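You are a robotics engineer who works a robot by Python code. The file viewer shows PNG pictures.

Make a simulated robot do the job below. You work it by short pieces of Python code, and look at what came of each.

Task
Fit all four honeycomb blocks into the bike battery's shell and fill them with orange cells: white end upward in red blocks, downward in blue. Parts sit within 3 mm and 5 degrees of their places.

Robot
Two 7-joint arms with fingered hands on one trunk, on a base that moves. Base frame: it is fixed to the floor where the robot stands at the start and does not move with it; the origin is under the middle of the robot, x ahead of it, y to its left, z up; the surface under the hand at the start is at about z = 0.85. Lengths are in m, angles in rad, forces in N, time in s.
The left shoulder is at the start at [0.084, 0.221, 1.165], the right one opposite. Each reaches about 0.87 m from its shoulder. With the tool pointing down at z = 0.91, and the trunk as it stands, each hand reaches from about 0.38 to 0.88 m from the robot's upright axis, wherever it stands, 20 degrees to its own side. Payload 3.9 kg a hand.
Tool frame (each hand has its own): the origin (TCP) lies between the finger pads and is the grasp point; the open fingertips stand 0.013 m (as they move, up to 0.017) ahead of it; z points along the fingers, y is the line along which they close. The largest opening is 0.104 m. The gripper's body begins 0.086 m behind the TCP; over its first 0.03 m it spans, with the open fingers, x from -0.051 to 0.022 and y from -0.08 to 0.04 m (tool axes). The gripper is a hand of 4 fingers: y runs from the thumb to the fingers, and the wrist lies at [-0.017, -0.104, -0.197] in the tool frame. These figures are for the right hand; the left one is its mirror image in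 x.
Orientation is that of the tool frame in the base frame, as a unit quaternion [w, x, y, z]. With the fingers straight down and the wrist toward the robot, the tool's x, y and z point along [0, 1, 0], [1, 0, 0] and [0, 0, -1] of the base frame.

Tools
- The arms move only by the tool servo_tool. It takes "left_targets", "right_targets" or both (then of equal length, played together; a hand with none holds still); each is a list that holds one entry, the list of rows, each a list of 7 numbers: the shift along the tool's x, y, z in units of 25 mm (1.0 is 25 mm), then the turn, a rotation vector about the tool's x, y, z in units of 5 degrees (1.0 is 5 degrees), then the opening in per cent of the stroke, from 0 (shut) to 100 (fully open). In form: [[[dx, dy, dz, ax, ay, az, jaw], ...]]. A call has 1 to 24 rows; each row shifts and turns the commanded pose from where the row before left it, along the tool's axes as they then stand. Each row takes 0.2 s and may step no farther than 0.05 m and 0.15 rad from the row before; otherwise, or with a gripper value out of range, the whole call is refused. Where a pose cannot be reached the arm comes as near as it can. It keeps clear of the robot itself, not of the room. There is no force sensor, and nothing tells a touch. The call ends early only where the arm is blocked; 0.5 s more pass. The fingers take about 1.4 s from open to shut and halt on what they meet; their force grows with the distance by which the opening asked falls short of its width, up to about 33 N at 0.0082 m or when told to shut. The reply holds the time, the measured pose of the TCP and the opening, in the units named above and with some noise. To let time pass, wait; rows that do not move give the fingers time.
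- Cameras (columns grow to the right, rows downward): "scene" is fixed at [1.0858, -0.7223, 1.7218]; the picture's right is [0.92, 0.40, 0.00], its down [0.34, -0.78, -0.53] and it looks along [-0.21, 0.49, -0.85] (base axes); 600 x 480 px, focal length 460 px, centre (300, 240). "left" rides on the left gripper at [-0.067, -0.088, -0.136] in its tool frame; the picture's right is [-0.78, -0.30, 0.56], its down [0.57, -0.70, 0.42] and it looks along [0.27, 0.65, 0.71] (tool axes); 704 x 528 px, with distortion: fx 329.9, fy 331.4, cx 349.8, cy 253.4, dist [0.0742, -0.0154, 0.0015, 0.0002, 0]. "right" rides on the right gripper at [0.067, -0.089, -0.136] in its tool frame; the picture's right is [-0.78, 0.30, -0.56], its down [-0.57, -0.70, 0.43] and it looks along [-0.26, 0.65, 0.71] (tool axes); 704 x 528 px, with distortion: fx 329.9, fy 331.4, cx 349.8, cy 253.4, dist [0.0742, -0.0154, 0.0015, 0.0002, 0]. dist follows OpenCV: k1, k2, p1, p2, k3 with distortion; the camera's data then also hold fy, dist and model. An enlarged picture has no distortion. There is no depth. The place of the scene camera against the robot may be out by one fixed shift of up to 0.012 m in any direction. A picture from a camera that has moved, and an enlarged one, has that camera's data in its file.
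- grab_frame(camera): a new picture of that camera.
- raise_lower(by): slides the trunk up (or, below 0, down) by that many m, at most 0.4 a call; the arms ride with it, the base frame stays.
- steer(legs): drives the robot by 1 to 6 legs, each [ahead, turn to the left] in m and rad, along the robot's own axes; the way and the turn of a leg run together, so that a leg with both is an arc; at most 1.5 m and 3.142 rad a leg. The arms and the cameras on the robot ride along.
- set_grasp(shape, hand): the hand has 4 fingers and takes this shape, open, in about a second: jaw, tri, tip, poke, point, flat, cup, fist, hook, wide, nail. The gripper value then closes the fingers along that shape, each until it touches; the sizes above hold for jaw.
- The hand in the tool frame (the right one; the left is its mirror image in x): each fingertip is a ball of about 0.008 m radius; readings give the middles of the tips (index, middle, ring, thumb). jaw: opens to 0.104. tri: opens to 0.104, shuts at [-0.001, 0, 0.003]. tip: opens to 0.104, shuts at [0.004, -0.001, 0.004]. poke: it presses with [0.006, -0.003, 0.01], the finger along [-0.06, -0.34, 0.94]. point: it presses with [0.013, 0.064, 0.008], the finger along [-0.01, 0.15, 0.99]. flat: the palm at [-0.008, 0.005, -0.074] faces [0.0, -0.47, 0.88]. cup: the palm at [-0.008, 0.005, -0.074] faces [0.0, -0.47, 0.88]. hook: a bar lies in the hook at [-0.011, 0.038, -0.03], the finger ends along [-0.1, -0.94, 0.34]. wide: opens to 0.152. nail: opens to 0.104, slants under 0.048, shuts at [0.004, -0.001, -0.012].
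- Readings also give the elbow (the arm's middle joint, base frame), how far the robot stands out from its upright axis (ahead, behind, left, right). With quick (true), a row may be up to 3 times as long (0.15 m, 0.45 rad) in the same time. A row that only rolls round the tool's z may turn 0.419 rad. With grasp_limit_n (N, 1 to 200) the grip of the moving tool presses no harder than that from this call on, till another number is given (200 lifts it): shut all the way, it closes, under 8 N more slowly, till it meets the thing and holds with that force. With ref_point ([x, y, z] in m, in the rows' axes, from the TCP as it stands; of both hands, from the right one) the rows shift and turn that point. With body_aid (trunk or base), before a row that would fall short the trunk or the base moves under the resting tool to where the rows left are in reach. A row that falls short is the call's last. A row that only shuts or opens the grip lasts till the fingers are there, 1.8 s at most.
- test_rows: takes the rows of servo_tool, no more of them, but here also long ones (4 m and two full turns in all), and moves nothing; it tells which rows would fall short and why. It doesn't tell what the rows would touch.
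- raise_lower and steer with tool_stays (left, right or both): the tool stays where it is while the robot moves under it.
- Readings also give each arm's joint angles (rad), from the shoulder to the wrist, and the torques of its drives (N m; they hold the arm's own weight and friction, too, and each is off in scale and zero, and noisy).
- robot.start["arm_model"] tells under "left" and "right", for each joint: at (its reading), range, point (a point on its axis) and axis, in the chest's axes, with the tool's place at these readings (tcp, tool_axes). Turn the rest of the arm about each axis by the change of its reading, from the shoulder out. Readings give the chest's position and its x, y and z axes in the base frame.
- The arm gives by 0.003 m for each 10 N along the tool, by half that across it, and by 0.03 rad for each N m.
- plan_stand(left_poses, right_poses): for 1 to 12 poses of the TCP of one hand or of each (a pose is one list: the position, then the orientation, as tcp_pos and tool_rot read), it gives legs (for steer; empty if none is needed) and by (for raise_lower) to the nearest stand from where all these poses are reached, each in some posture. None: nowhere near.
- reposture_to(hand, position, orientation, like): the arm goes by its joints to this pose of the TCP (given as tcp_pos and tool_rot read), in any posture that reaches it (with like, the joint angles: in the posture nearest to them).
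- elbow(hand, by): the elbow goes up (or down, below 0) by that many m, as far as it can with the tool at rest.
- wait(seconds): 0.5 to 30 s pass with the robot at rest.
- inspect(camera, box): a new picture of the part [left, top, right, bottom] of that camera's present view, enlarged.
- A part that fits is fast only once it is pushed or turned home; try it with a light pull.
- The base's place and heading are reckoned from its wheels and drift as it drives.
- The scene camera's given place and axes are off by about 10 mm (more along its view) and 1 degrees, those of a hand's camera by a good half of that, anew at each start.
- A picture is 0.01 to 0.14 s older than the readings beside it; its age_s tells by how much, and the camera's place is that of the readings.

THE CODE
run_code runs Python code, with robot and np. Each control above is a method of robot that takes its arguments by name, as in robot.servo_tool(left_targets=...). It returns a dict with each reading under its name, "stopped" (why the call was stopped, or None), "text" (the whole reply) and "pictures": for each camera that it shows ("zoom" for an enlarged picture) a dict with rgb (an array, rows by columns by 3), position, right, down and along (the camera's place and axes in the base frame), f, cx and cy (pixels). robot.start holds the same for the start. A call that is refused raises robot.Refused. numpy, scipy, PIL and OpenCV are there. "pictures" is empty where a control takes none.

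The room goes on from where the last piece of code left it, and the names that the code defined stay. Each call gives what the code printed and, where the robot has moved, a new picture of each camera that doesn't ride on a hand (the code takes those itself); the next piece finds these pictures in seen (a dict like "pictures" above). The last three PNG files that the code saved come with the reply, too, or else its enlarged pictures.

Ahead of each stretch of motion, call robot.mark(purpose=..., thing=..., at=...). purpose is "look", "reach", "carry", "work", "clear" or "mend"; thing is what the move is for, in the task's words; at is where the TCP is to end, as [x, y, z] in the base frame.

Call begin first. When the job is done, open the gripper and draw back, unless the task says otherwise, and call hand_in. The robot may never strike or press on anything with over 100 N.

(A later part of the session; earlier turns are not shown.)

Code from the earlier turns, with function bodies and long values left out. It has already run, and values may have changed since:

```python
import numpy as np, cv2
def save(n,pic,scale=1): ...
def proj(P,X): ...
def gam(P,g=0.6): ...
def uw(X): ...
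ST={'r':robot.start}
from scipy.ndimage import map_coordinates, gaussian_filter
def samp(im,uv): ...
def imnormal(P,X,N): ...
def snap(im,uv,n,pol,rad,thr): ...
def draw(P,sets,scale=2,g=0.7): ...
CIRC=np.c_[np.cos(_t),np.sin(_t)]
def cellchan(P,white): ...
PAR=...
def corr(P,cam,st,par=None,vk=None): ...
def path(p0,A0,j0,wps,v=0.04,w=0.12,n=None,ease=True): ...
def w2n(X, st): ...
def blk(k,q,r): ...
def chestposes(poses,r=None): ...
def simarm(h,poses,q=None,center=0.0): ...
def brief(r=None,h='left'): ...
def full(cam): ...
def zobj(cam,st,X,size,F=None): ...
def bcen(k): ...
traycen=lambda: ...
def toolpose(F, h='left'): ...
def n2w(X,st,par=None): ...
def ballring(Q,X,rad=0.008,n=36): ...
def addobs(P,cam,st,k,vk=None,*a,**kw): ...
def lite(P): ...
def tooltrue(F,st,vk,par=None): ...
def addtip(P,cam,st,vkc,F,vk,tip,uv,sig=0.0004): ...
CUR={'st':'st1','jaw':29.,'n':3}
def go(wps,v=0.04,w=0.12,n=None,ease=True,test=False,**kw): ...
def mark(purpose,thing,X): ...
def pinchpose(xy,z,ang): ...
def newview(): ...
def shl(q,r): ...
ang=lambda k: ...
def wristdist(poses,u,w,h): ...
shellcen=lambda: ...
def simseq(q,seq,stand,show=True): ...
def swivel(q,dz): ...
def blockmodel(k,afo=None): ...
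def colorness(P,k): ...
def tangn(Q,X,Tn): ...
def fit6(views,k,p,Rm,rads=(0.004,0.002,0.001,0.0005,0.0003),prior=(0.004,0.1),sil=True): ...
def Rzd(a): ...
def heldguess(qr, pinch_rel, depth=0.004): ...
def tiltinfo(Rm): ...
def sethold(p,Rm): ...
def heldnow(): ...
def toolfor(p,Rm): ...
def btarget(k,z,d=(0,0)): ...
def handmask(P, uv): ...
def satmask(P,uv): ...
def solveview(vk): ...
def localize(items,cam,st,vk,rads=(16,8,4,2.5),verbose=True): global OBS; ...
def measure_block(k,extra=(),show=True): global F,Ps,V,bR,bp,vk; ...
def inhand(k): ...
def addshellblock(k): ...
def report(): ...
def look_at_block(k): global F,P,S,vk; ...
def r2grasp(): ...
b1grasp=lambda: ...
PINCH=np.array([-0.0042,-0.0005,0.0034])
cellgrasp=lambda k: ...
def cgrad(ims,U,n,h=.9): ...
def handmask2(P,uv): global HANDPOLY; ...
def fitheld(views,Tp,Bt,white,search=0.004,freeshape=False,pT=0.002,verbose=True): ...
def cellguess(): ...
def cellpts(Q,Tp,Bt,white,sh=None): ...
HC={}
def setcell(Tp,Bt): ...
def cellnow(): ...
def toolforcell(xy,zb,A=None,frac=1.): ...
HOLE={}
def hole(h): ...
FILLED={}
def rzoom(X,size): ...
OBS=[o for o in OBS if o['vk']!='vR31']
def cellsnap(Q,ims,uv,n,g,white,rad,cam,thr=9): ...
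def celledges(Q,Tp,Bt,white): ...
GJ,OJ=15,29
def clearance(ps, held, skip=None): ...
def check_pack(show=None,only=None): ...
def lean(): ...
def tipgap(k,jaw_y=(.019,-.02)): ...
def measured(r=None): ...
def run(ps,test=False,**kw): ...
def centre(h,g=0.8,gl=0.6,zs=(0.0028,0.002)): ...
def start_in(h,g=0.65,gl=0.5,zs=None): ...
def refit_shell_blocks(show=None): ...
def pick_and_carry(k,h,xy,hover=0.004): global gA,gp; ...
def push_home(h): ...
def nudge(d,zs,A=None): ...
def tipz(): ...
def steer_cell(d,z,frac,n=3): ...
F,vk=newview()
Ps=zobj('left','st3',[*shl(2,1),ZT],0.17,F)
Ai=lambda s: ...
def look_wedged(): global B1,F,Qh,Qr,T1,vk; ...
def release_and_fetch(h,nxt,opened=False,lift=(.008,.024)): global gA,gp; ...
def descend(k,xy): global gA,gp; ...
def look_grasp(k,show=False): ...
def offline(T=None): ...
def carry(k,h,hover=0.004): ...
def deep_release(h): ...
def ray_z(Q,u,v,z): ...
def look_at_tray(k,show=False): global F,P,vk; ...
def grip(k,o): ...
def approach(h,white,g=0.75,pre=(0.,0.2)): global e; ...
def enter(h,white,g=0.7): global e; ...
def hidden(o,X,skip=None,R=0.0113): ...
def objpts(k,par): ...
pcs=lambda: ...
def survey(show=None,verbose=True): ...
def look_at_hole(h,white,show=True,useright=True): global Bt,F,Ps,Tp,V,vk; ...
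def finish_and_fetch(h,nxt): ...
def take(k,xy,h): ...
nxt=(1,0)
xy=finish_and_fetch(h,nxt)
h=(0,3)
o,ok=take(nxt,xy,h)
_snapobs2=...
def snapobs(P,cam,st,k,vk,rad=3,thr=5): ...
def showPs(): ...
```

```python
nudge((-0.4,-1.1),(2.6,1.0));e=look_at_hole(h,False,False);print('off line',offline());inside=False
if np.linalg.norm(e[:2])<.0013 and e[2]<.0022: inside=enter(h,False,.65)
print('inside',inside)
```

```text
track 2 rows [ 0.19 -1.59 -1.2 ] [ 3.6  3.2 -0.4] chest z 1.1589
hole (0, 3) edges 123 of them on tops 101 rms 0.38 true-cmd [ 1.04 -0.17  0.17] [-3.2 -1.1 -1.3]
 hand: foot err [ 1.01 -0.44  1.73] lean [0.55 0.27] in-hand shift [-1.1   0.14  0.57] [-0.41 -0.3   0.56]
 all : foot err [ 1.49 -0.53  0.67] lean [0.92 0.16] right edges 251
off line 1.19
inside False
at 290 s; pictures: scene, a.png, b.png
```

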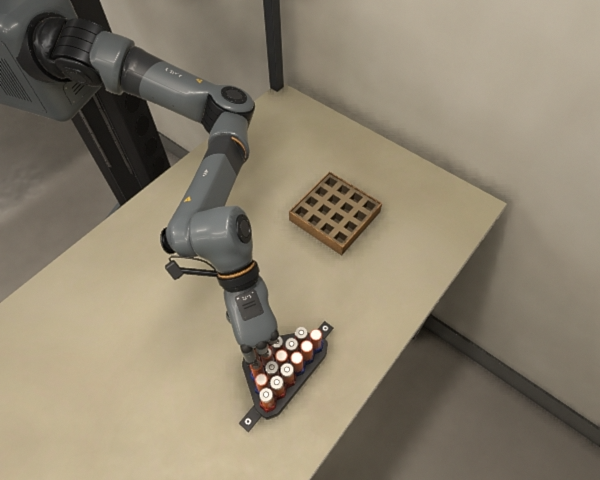

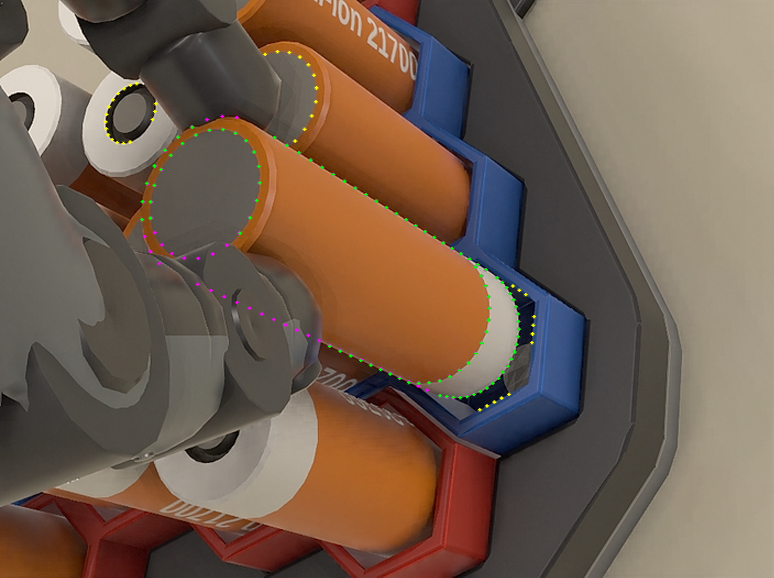

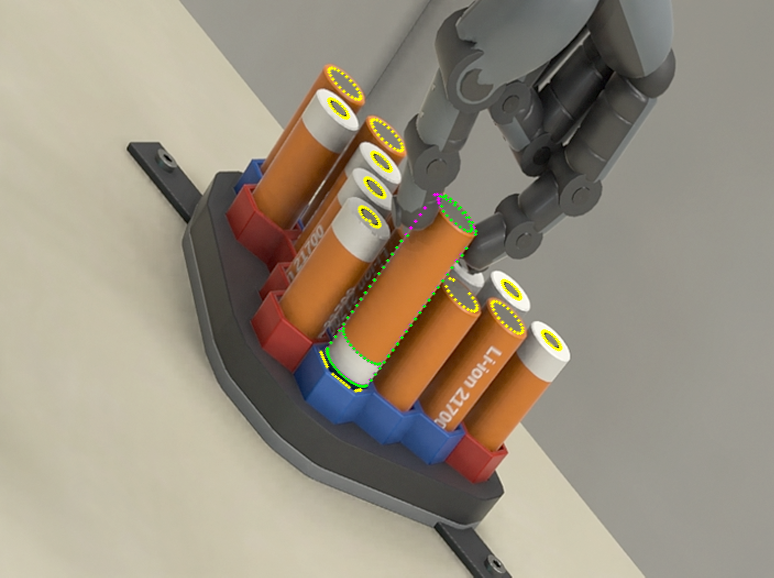

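```python
nudge((-1.25,0.4),(0.6,-0.6,-2.0));e=look_at_hole(h,False,False);print('off line',offline())
```

```text
track 3 rows [-0.76 -1.02 -1.02] [ 3.6  3.2 -0.4] chest z 1.1589
hole (0, 3) edges 115 of them on tops 105 rms 0.43 true-cmd [-0.12  0.21 -0.82] [ 1.6 -4.   3.2]
 hand: foot err [ 0.17  0.52 -1.97] lean [0.44 0.28] in-hand shift [-0.54  0.6   0.87] [-0.24  0.34  0.86]
 all : foot err [ 0.24  0.5  -2.12] lean [0.5  0.27] right edges 228
off line 1.19
at 291 s; pictures: scene, a.png, b.png
```

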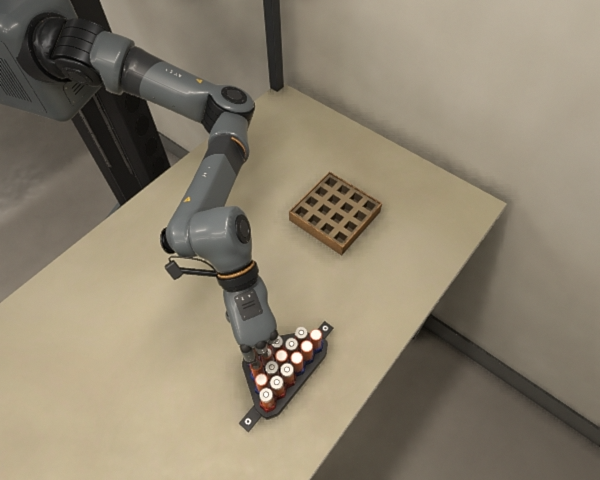

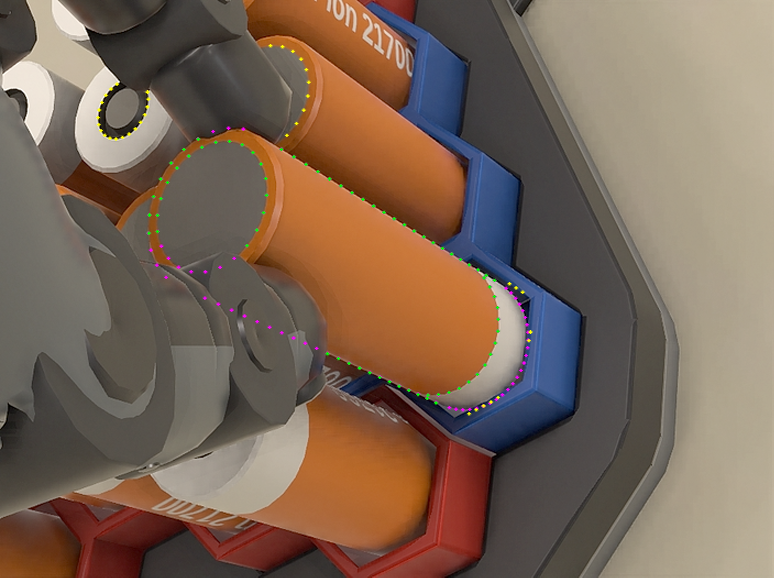

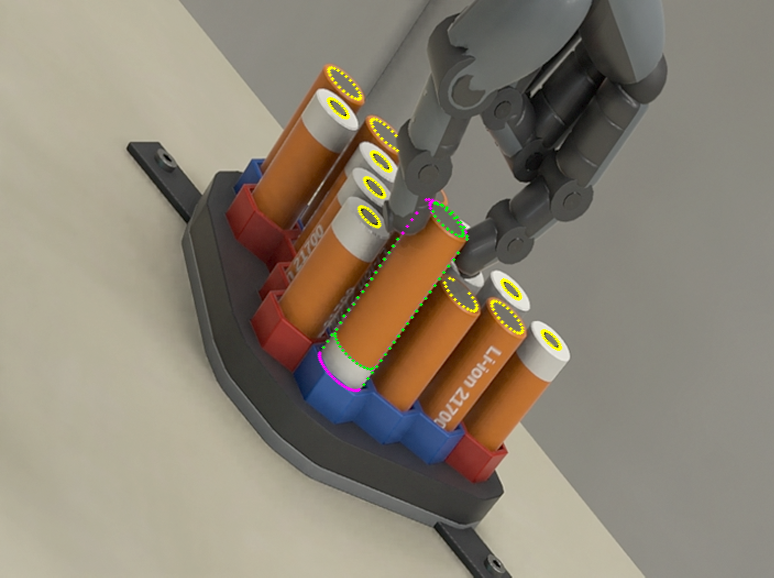

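```python
ok=deep_release(h);print('seated',ok)
if ok:
    FILLED[h]=True;p,A=CUR['p'].copy(),CUR['A'].copy();end=np.array([0.84,-0.33,1.07])
    ps=[(p+[0,0,.006],A,OJ),(p+[0,0,.018],A,OJ)]
    ps+=path(*ps[-1],[(p+[-.015,.02,.06],A,50),(end,A,100)],v=0.04)
    run(ps,test=True)
    mark('clear','bike battery',end);run(ps)
    survey('bc');report()
```

```text
track 2 rows [-1.18 -1.15 -2.06] [ 3.6  3.2 -3. ] chest z 1.1589
  track 1 rows [-1.18 -1.05 -1.56] [ 3.6  3.2 -0.4] chest z 1.1589
released at depth 9.9; seated top seen by right cam: off [ 0.2 -0.3] 1.0
seated True
9 every row is in reach
  track 9 rows [-0.74 -3.9  -1.75] [ 1.8  2.4 -3.1] chest z 1.1598
 cell (5, 0) white down top - seat [-0.3 -0.1  0. ] fits 1.0 1.0
 cell (4, 0) white down top - seat [ 0.5 -0.2  0.1] fits 1.0 1.0
 cell (3, 0) white down top - seat [-0.  -0.3  0.1] fits 1.0 1.0
 cell (2, 0) white up top - seat [-0.1  0.4  0. ] fits 1.0 1.0
 cell (1, 0) white up top - seat [ 0.  -0.3  0. ] fits 1.0 1.0
 cell (0, 0) white up top - seat [-0.2  0.2 -0. ] fits 1.0 1.0
 cell (4, 1) white up top - seat [ 0.4  0.1 -0. ] fits 1.0 1.0
 cell (3, 1) white up top - seat [ 0.3 -0.2 -0. ] fits 1.0 1.0
 cell (2, 1) white down top - seat [ 0.1 -0.6  0.1] fits 1.0 1.0
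 cell (1, 1) white up top - seat [ 0.1  0.2 -0. ] fits 1.0 1.0
 cell (0, 1) white down top - seat [0.4 0.5 0. ] fits 1.0 1.0
 cell (2, 2) white up top - seat [ 0.4  0.2 -0.1] fits 1.0 1.0
 cell (1, 2) white down top - seat [0.4 0.  0.1] fits 1.0 1.0
 cell (0, 2) white down top - seat [ 0.1  0.4 -0. ] fits 1.0 1.0
 cell (1, 3) white up top - seat [ 0.3 -0.4 -0.1] fits 1.0 1.0
 cell (0, 3) white down top - seat [ 0.3 -0.1 -0. ] fits 1.0 1.0
 r1 [0. 0. 0.] n=[]; b2 [0. 0. 0.] n=[]; b1 [0. 0. 0.] n=[]; r2 [0. 0. 0.] n=[];
r1 offset mm [-0.01 -0.09] deg 0.02
b2 offset mm [0.07 0.15] deg 0.01
b1 offset mm [ 0.31 -0.37] deg 0.16
r2 offset mm [0.37 0.09] deg -0.03
at 295 s; pictures: scene, a.png, b.png, c.png
```

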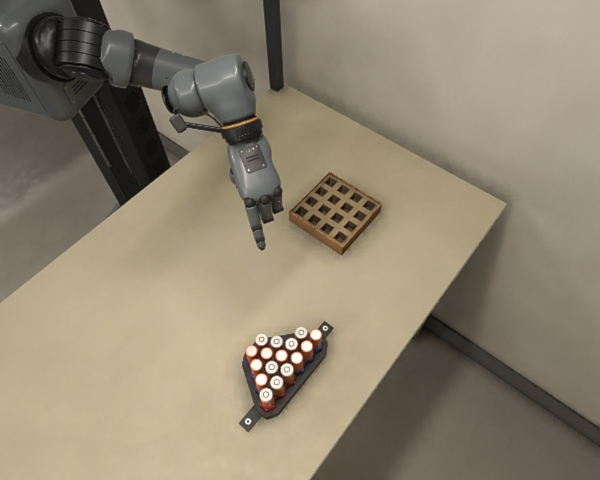

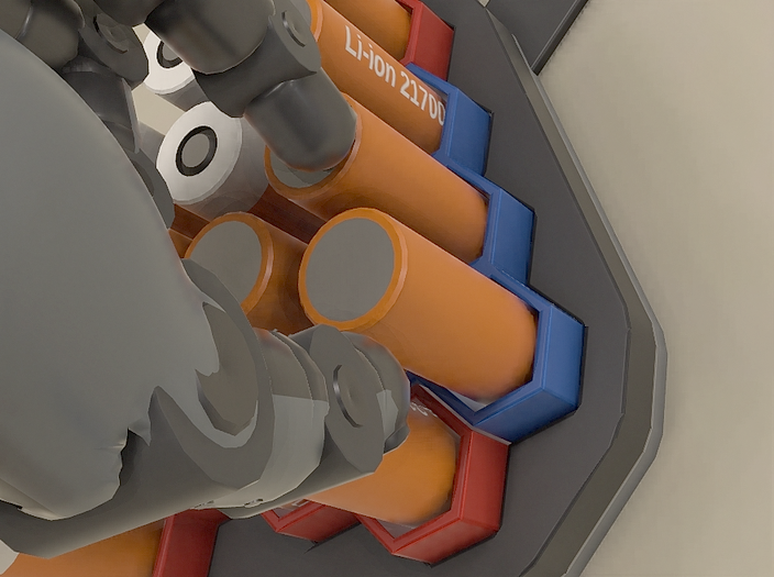

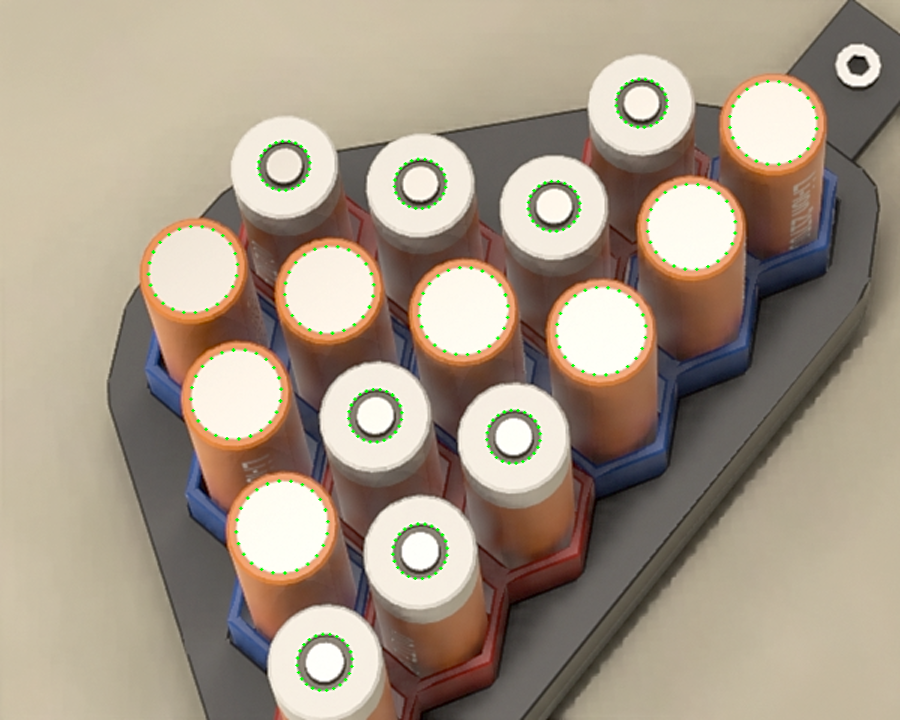

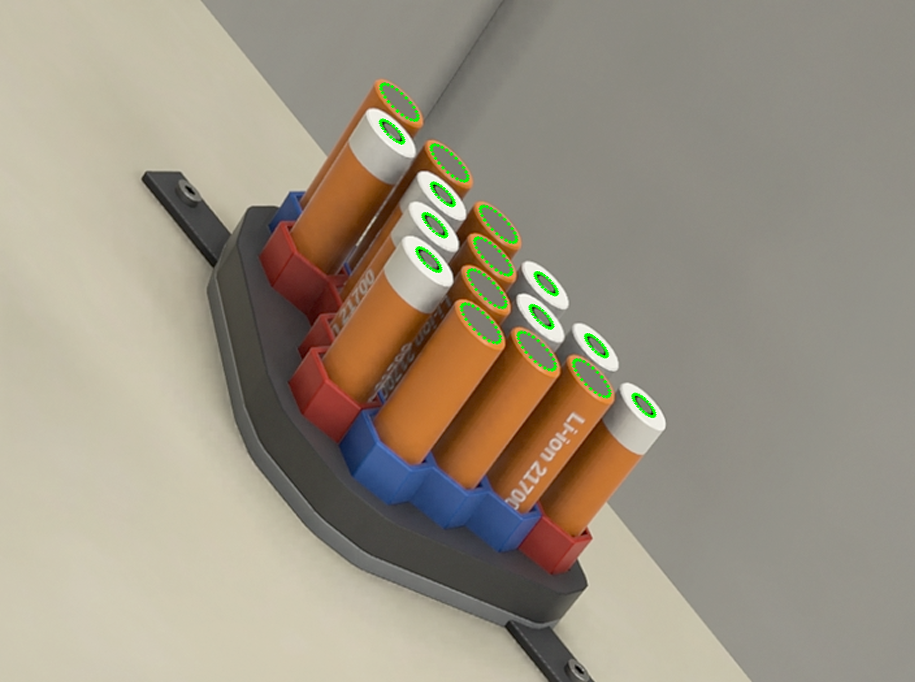

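```python
print({k:np.round(v,4) for k,v in PAR.items() if isinstance(k,str) and k[0]=='z'})
print(ST['r']['left_tcp_pos'],ST['r']['left_grip_width'],ST['r']['right_tcp_pos'],ST['r']['right_grip_width'])
save('a',zobj('scene',None,[*shl(1.7,1),0.90],.19)['rgb'],1.7)
save('b',gam(zobj('left','st3',[*shl(1.7,1),0.90],.24)),1.4)
save('c',gam(rzoom([*shl(2,1),0.90],0.2)),1.4)
```

```text
{'zb': array([0.879]), 'zs': array([0.8713]), 'zc': array([0.9249, 0.9248]), 'zb2': array([0.8851])}
[0.8454, -0.3174, 1.0676] 0.0928 [0.0557, -0.6506, 1.1309] 0.1036
at 295 s; pictures: a.png, b.png, c.png
```

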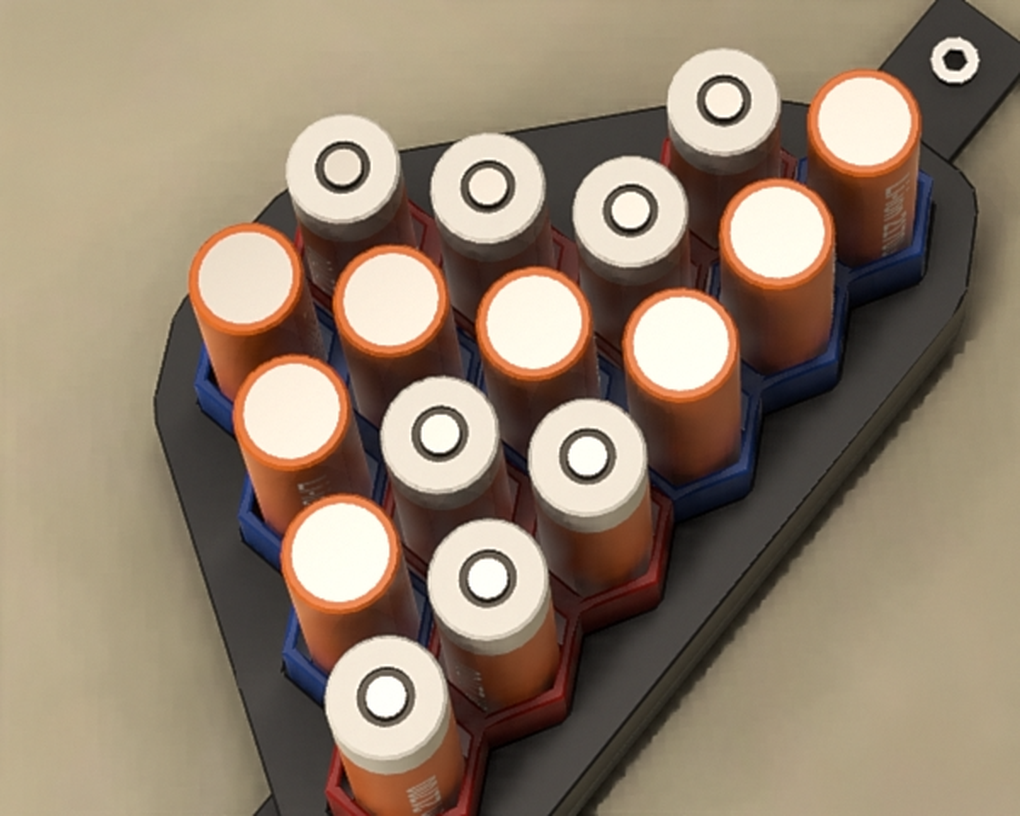

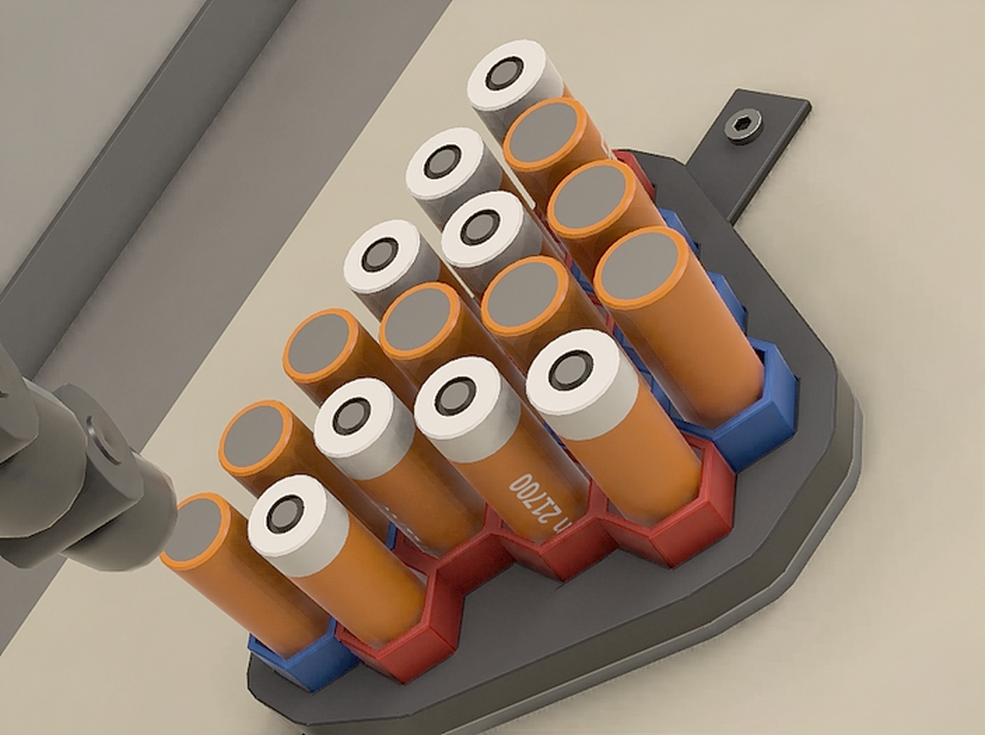

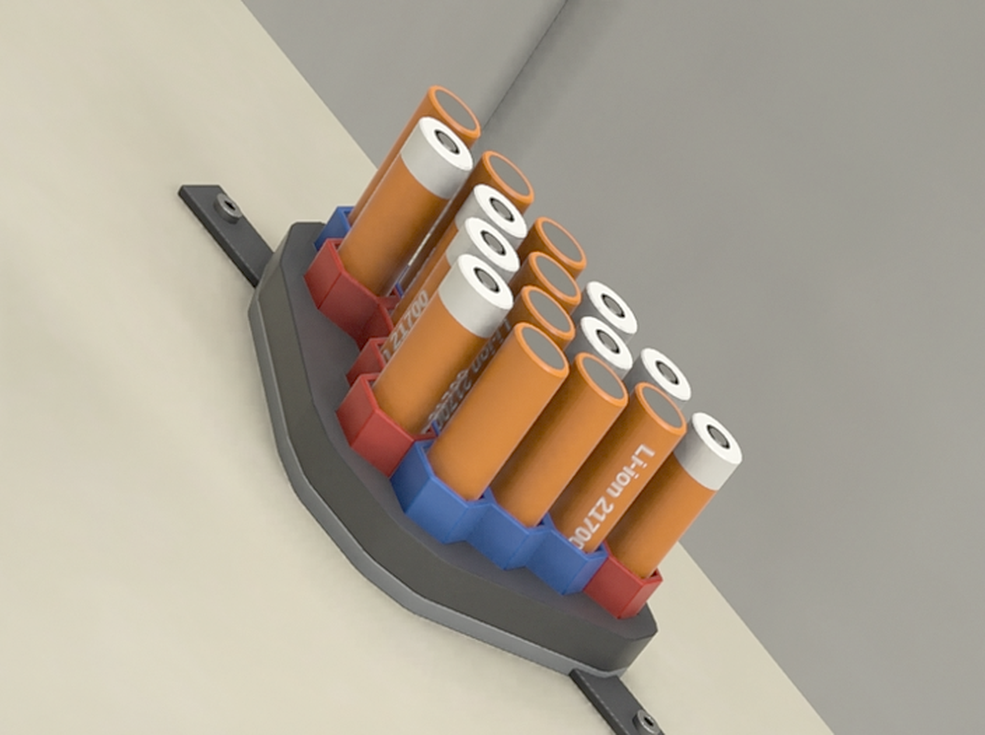

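Request:
hand_in()

```text
Handed in.
```

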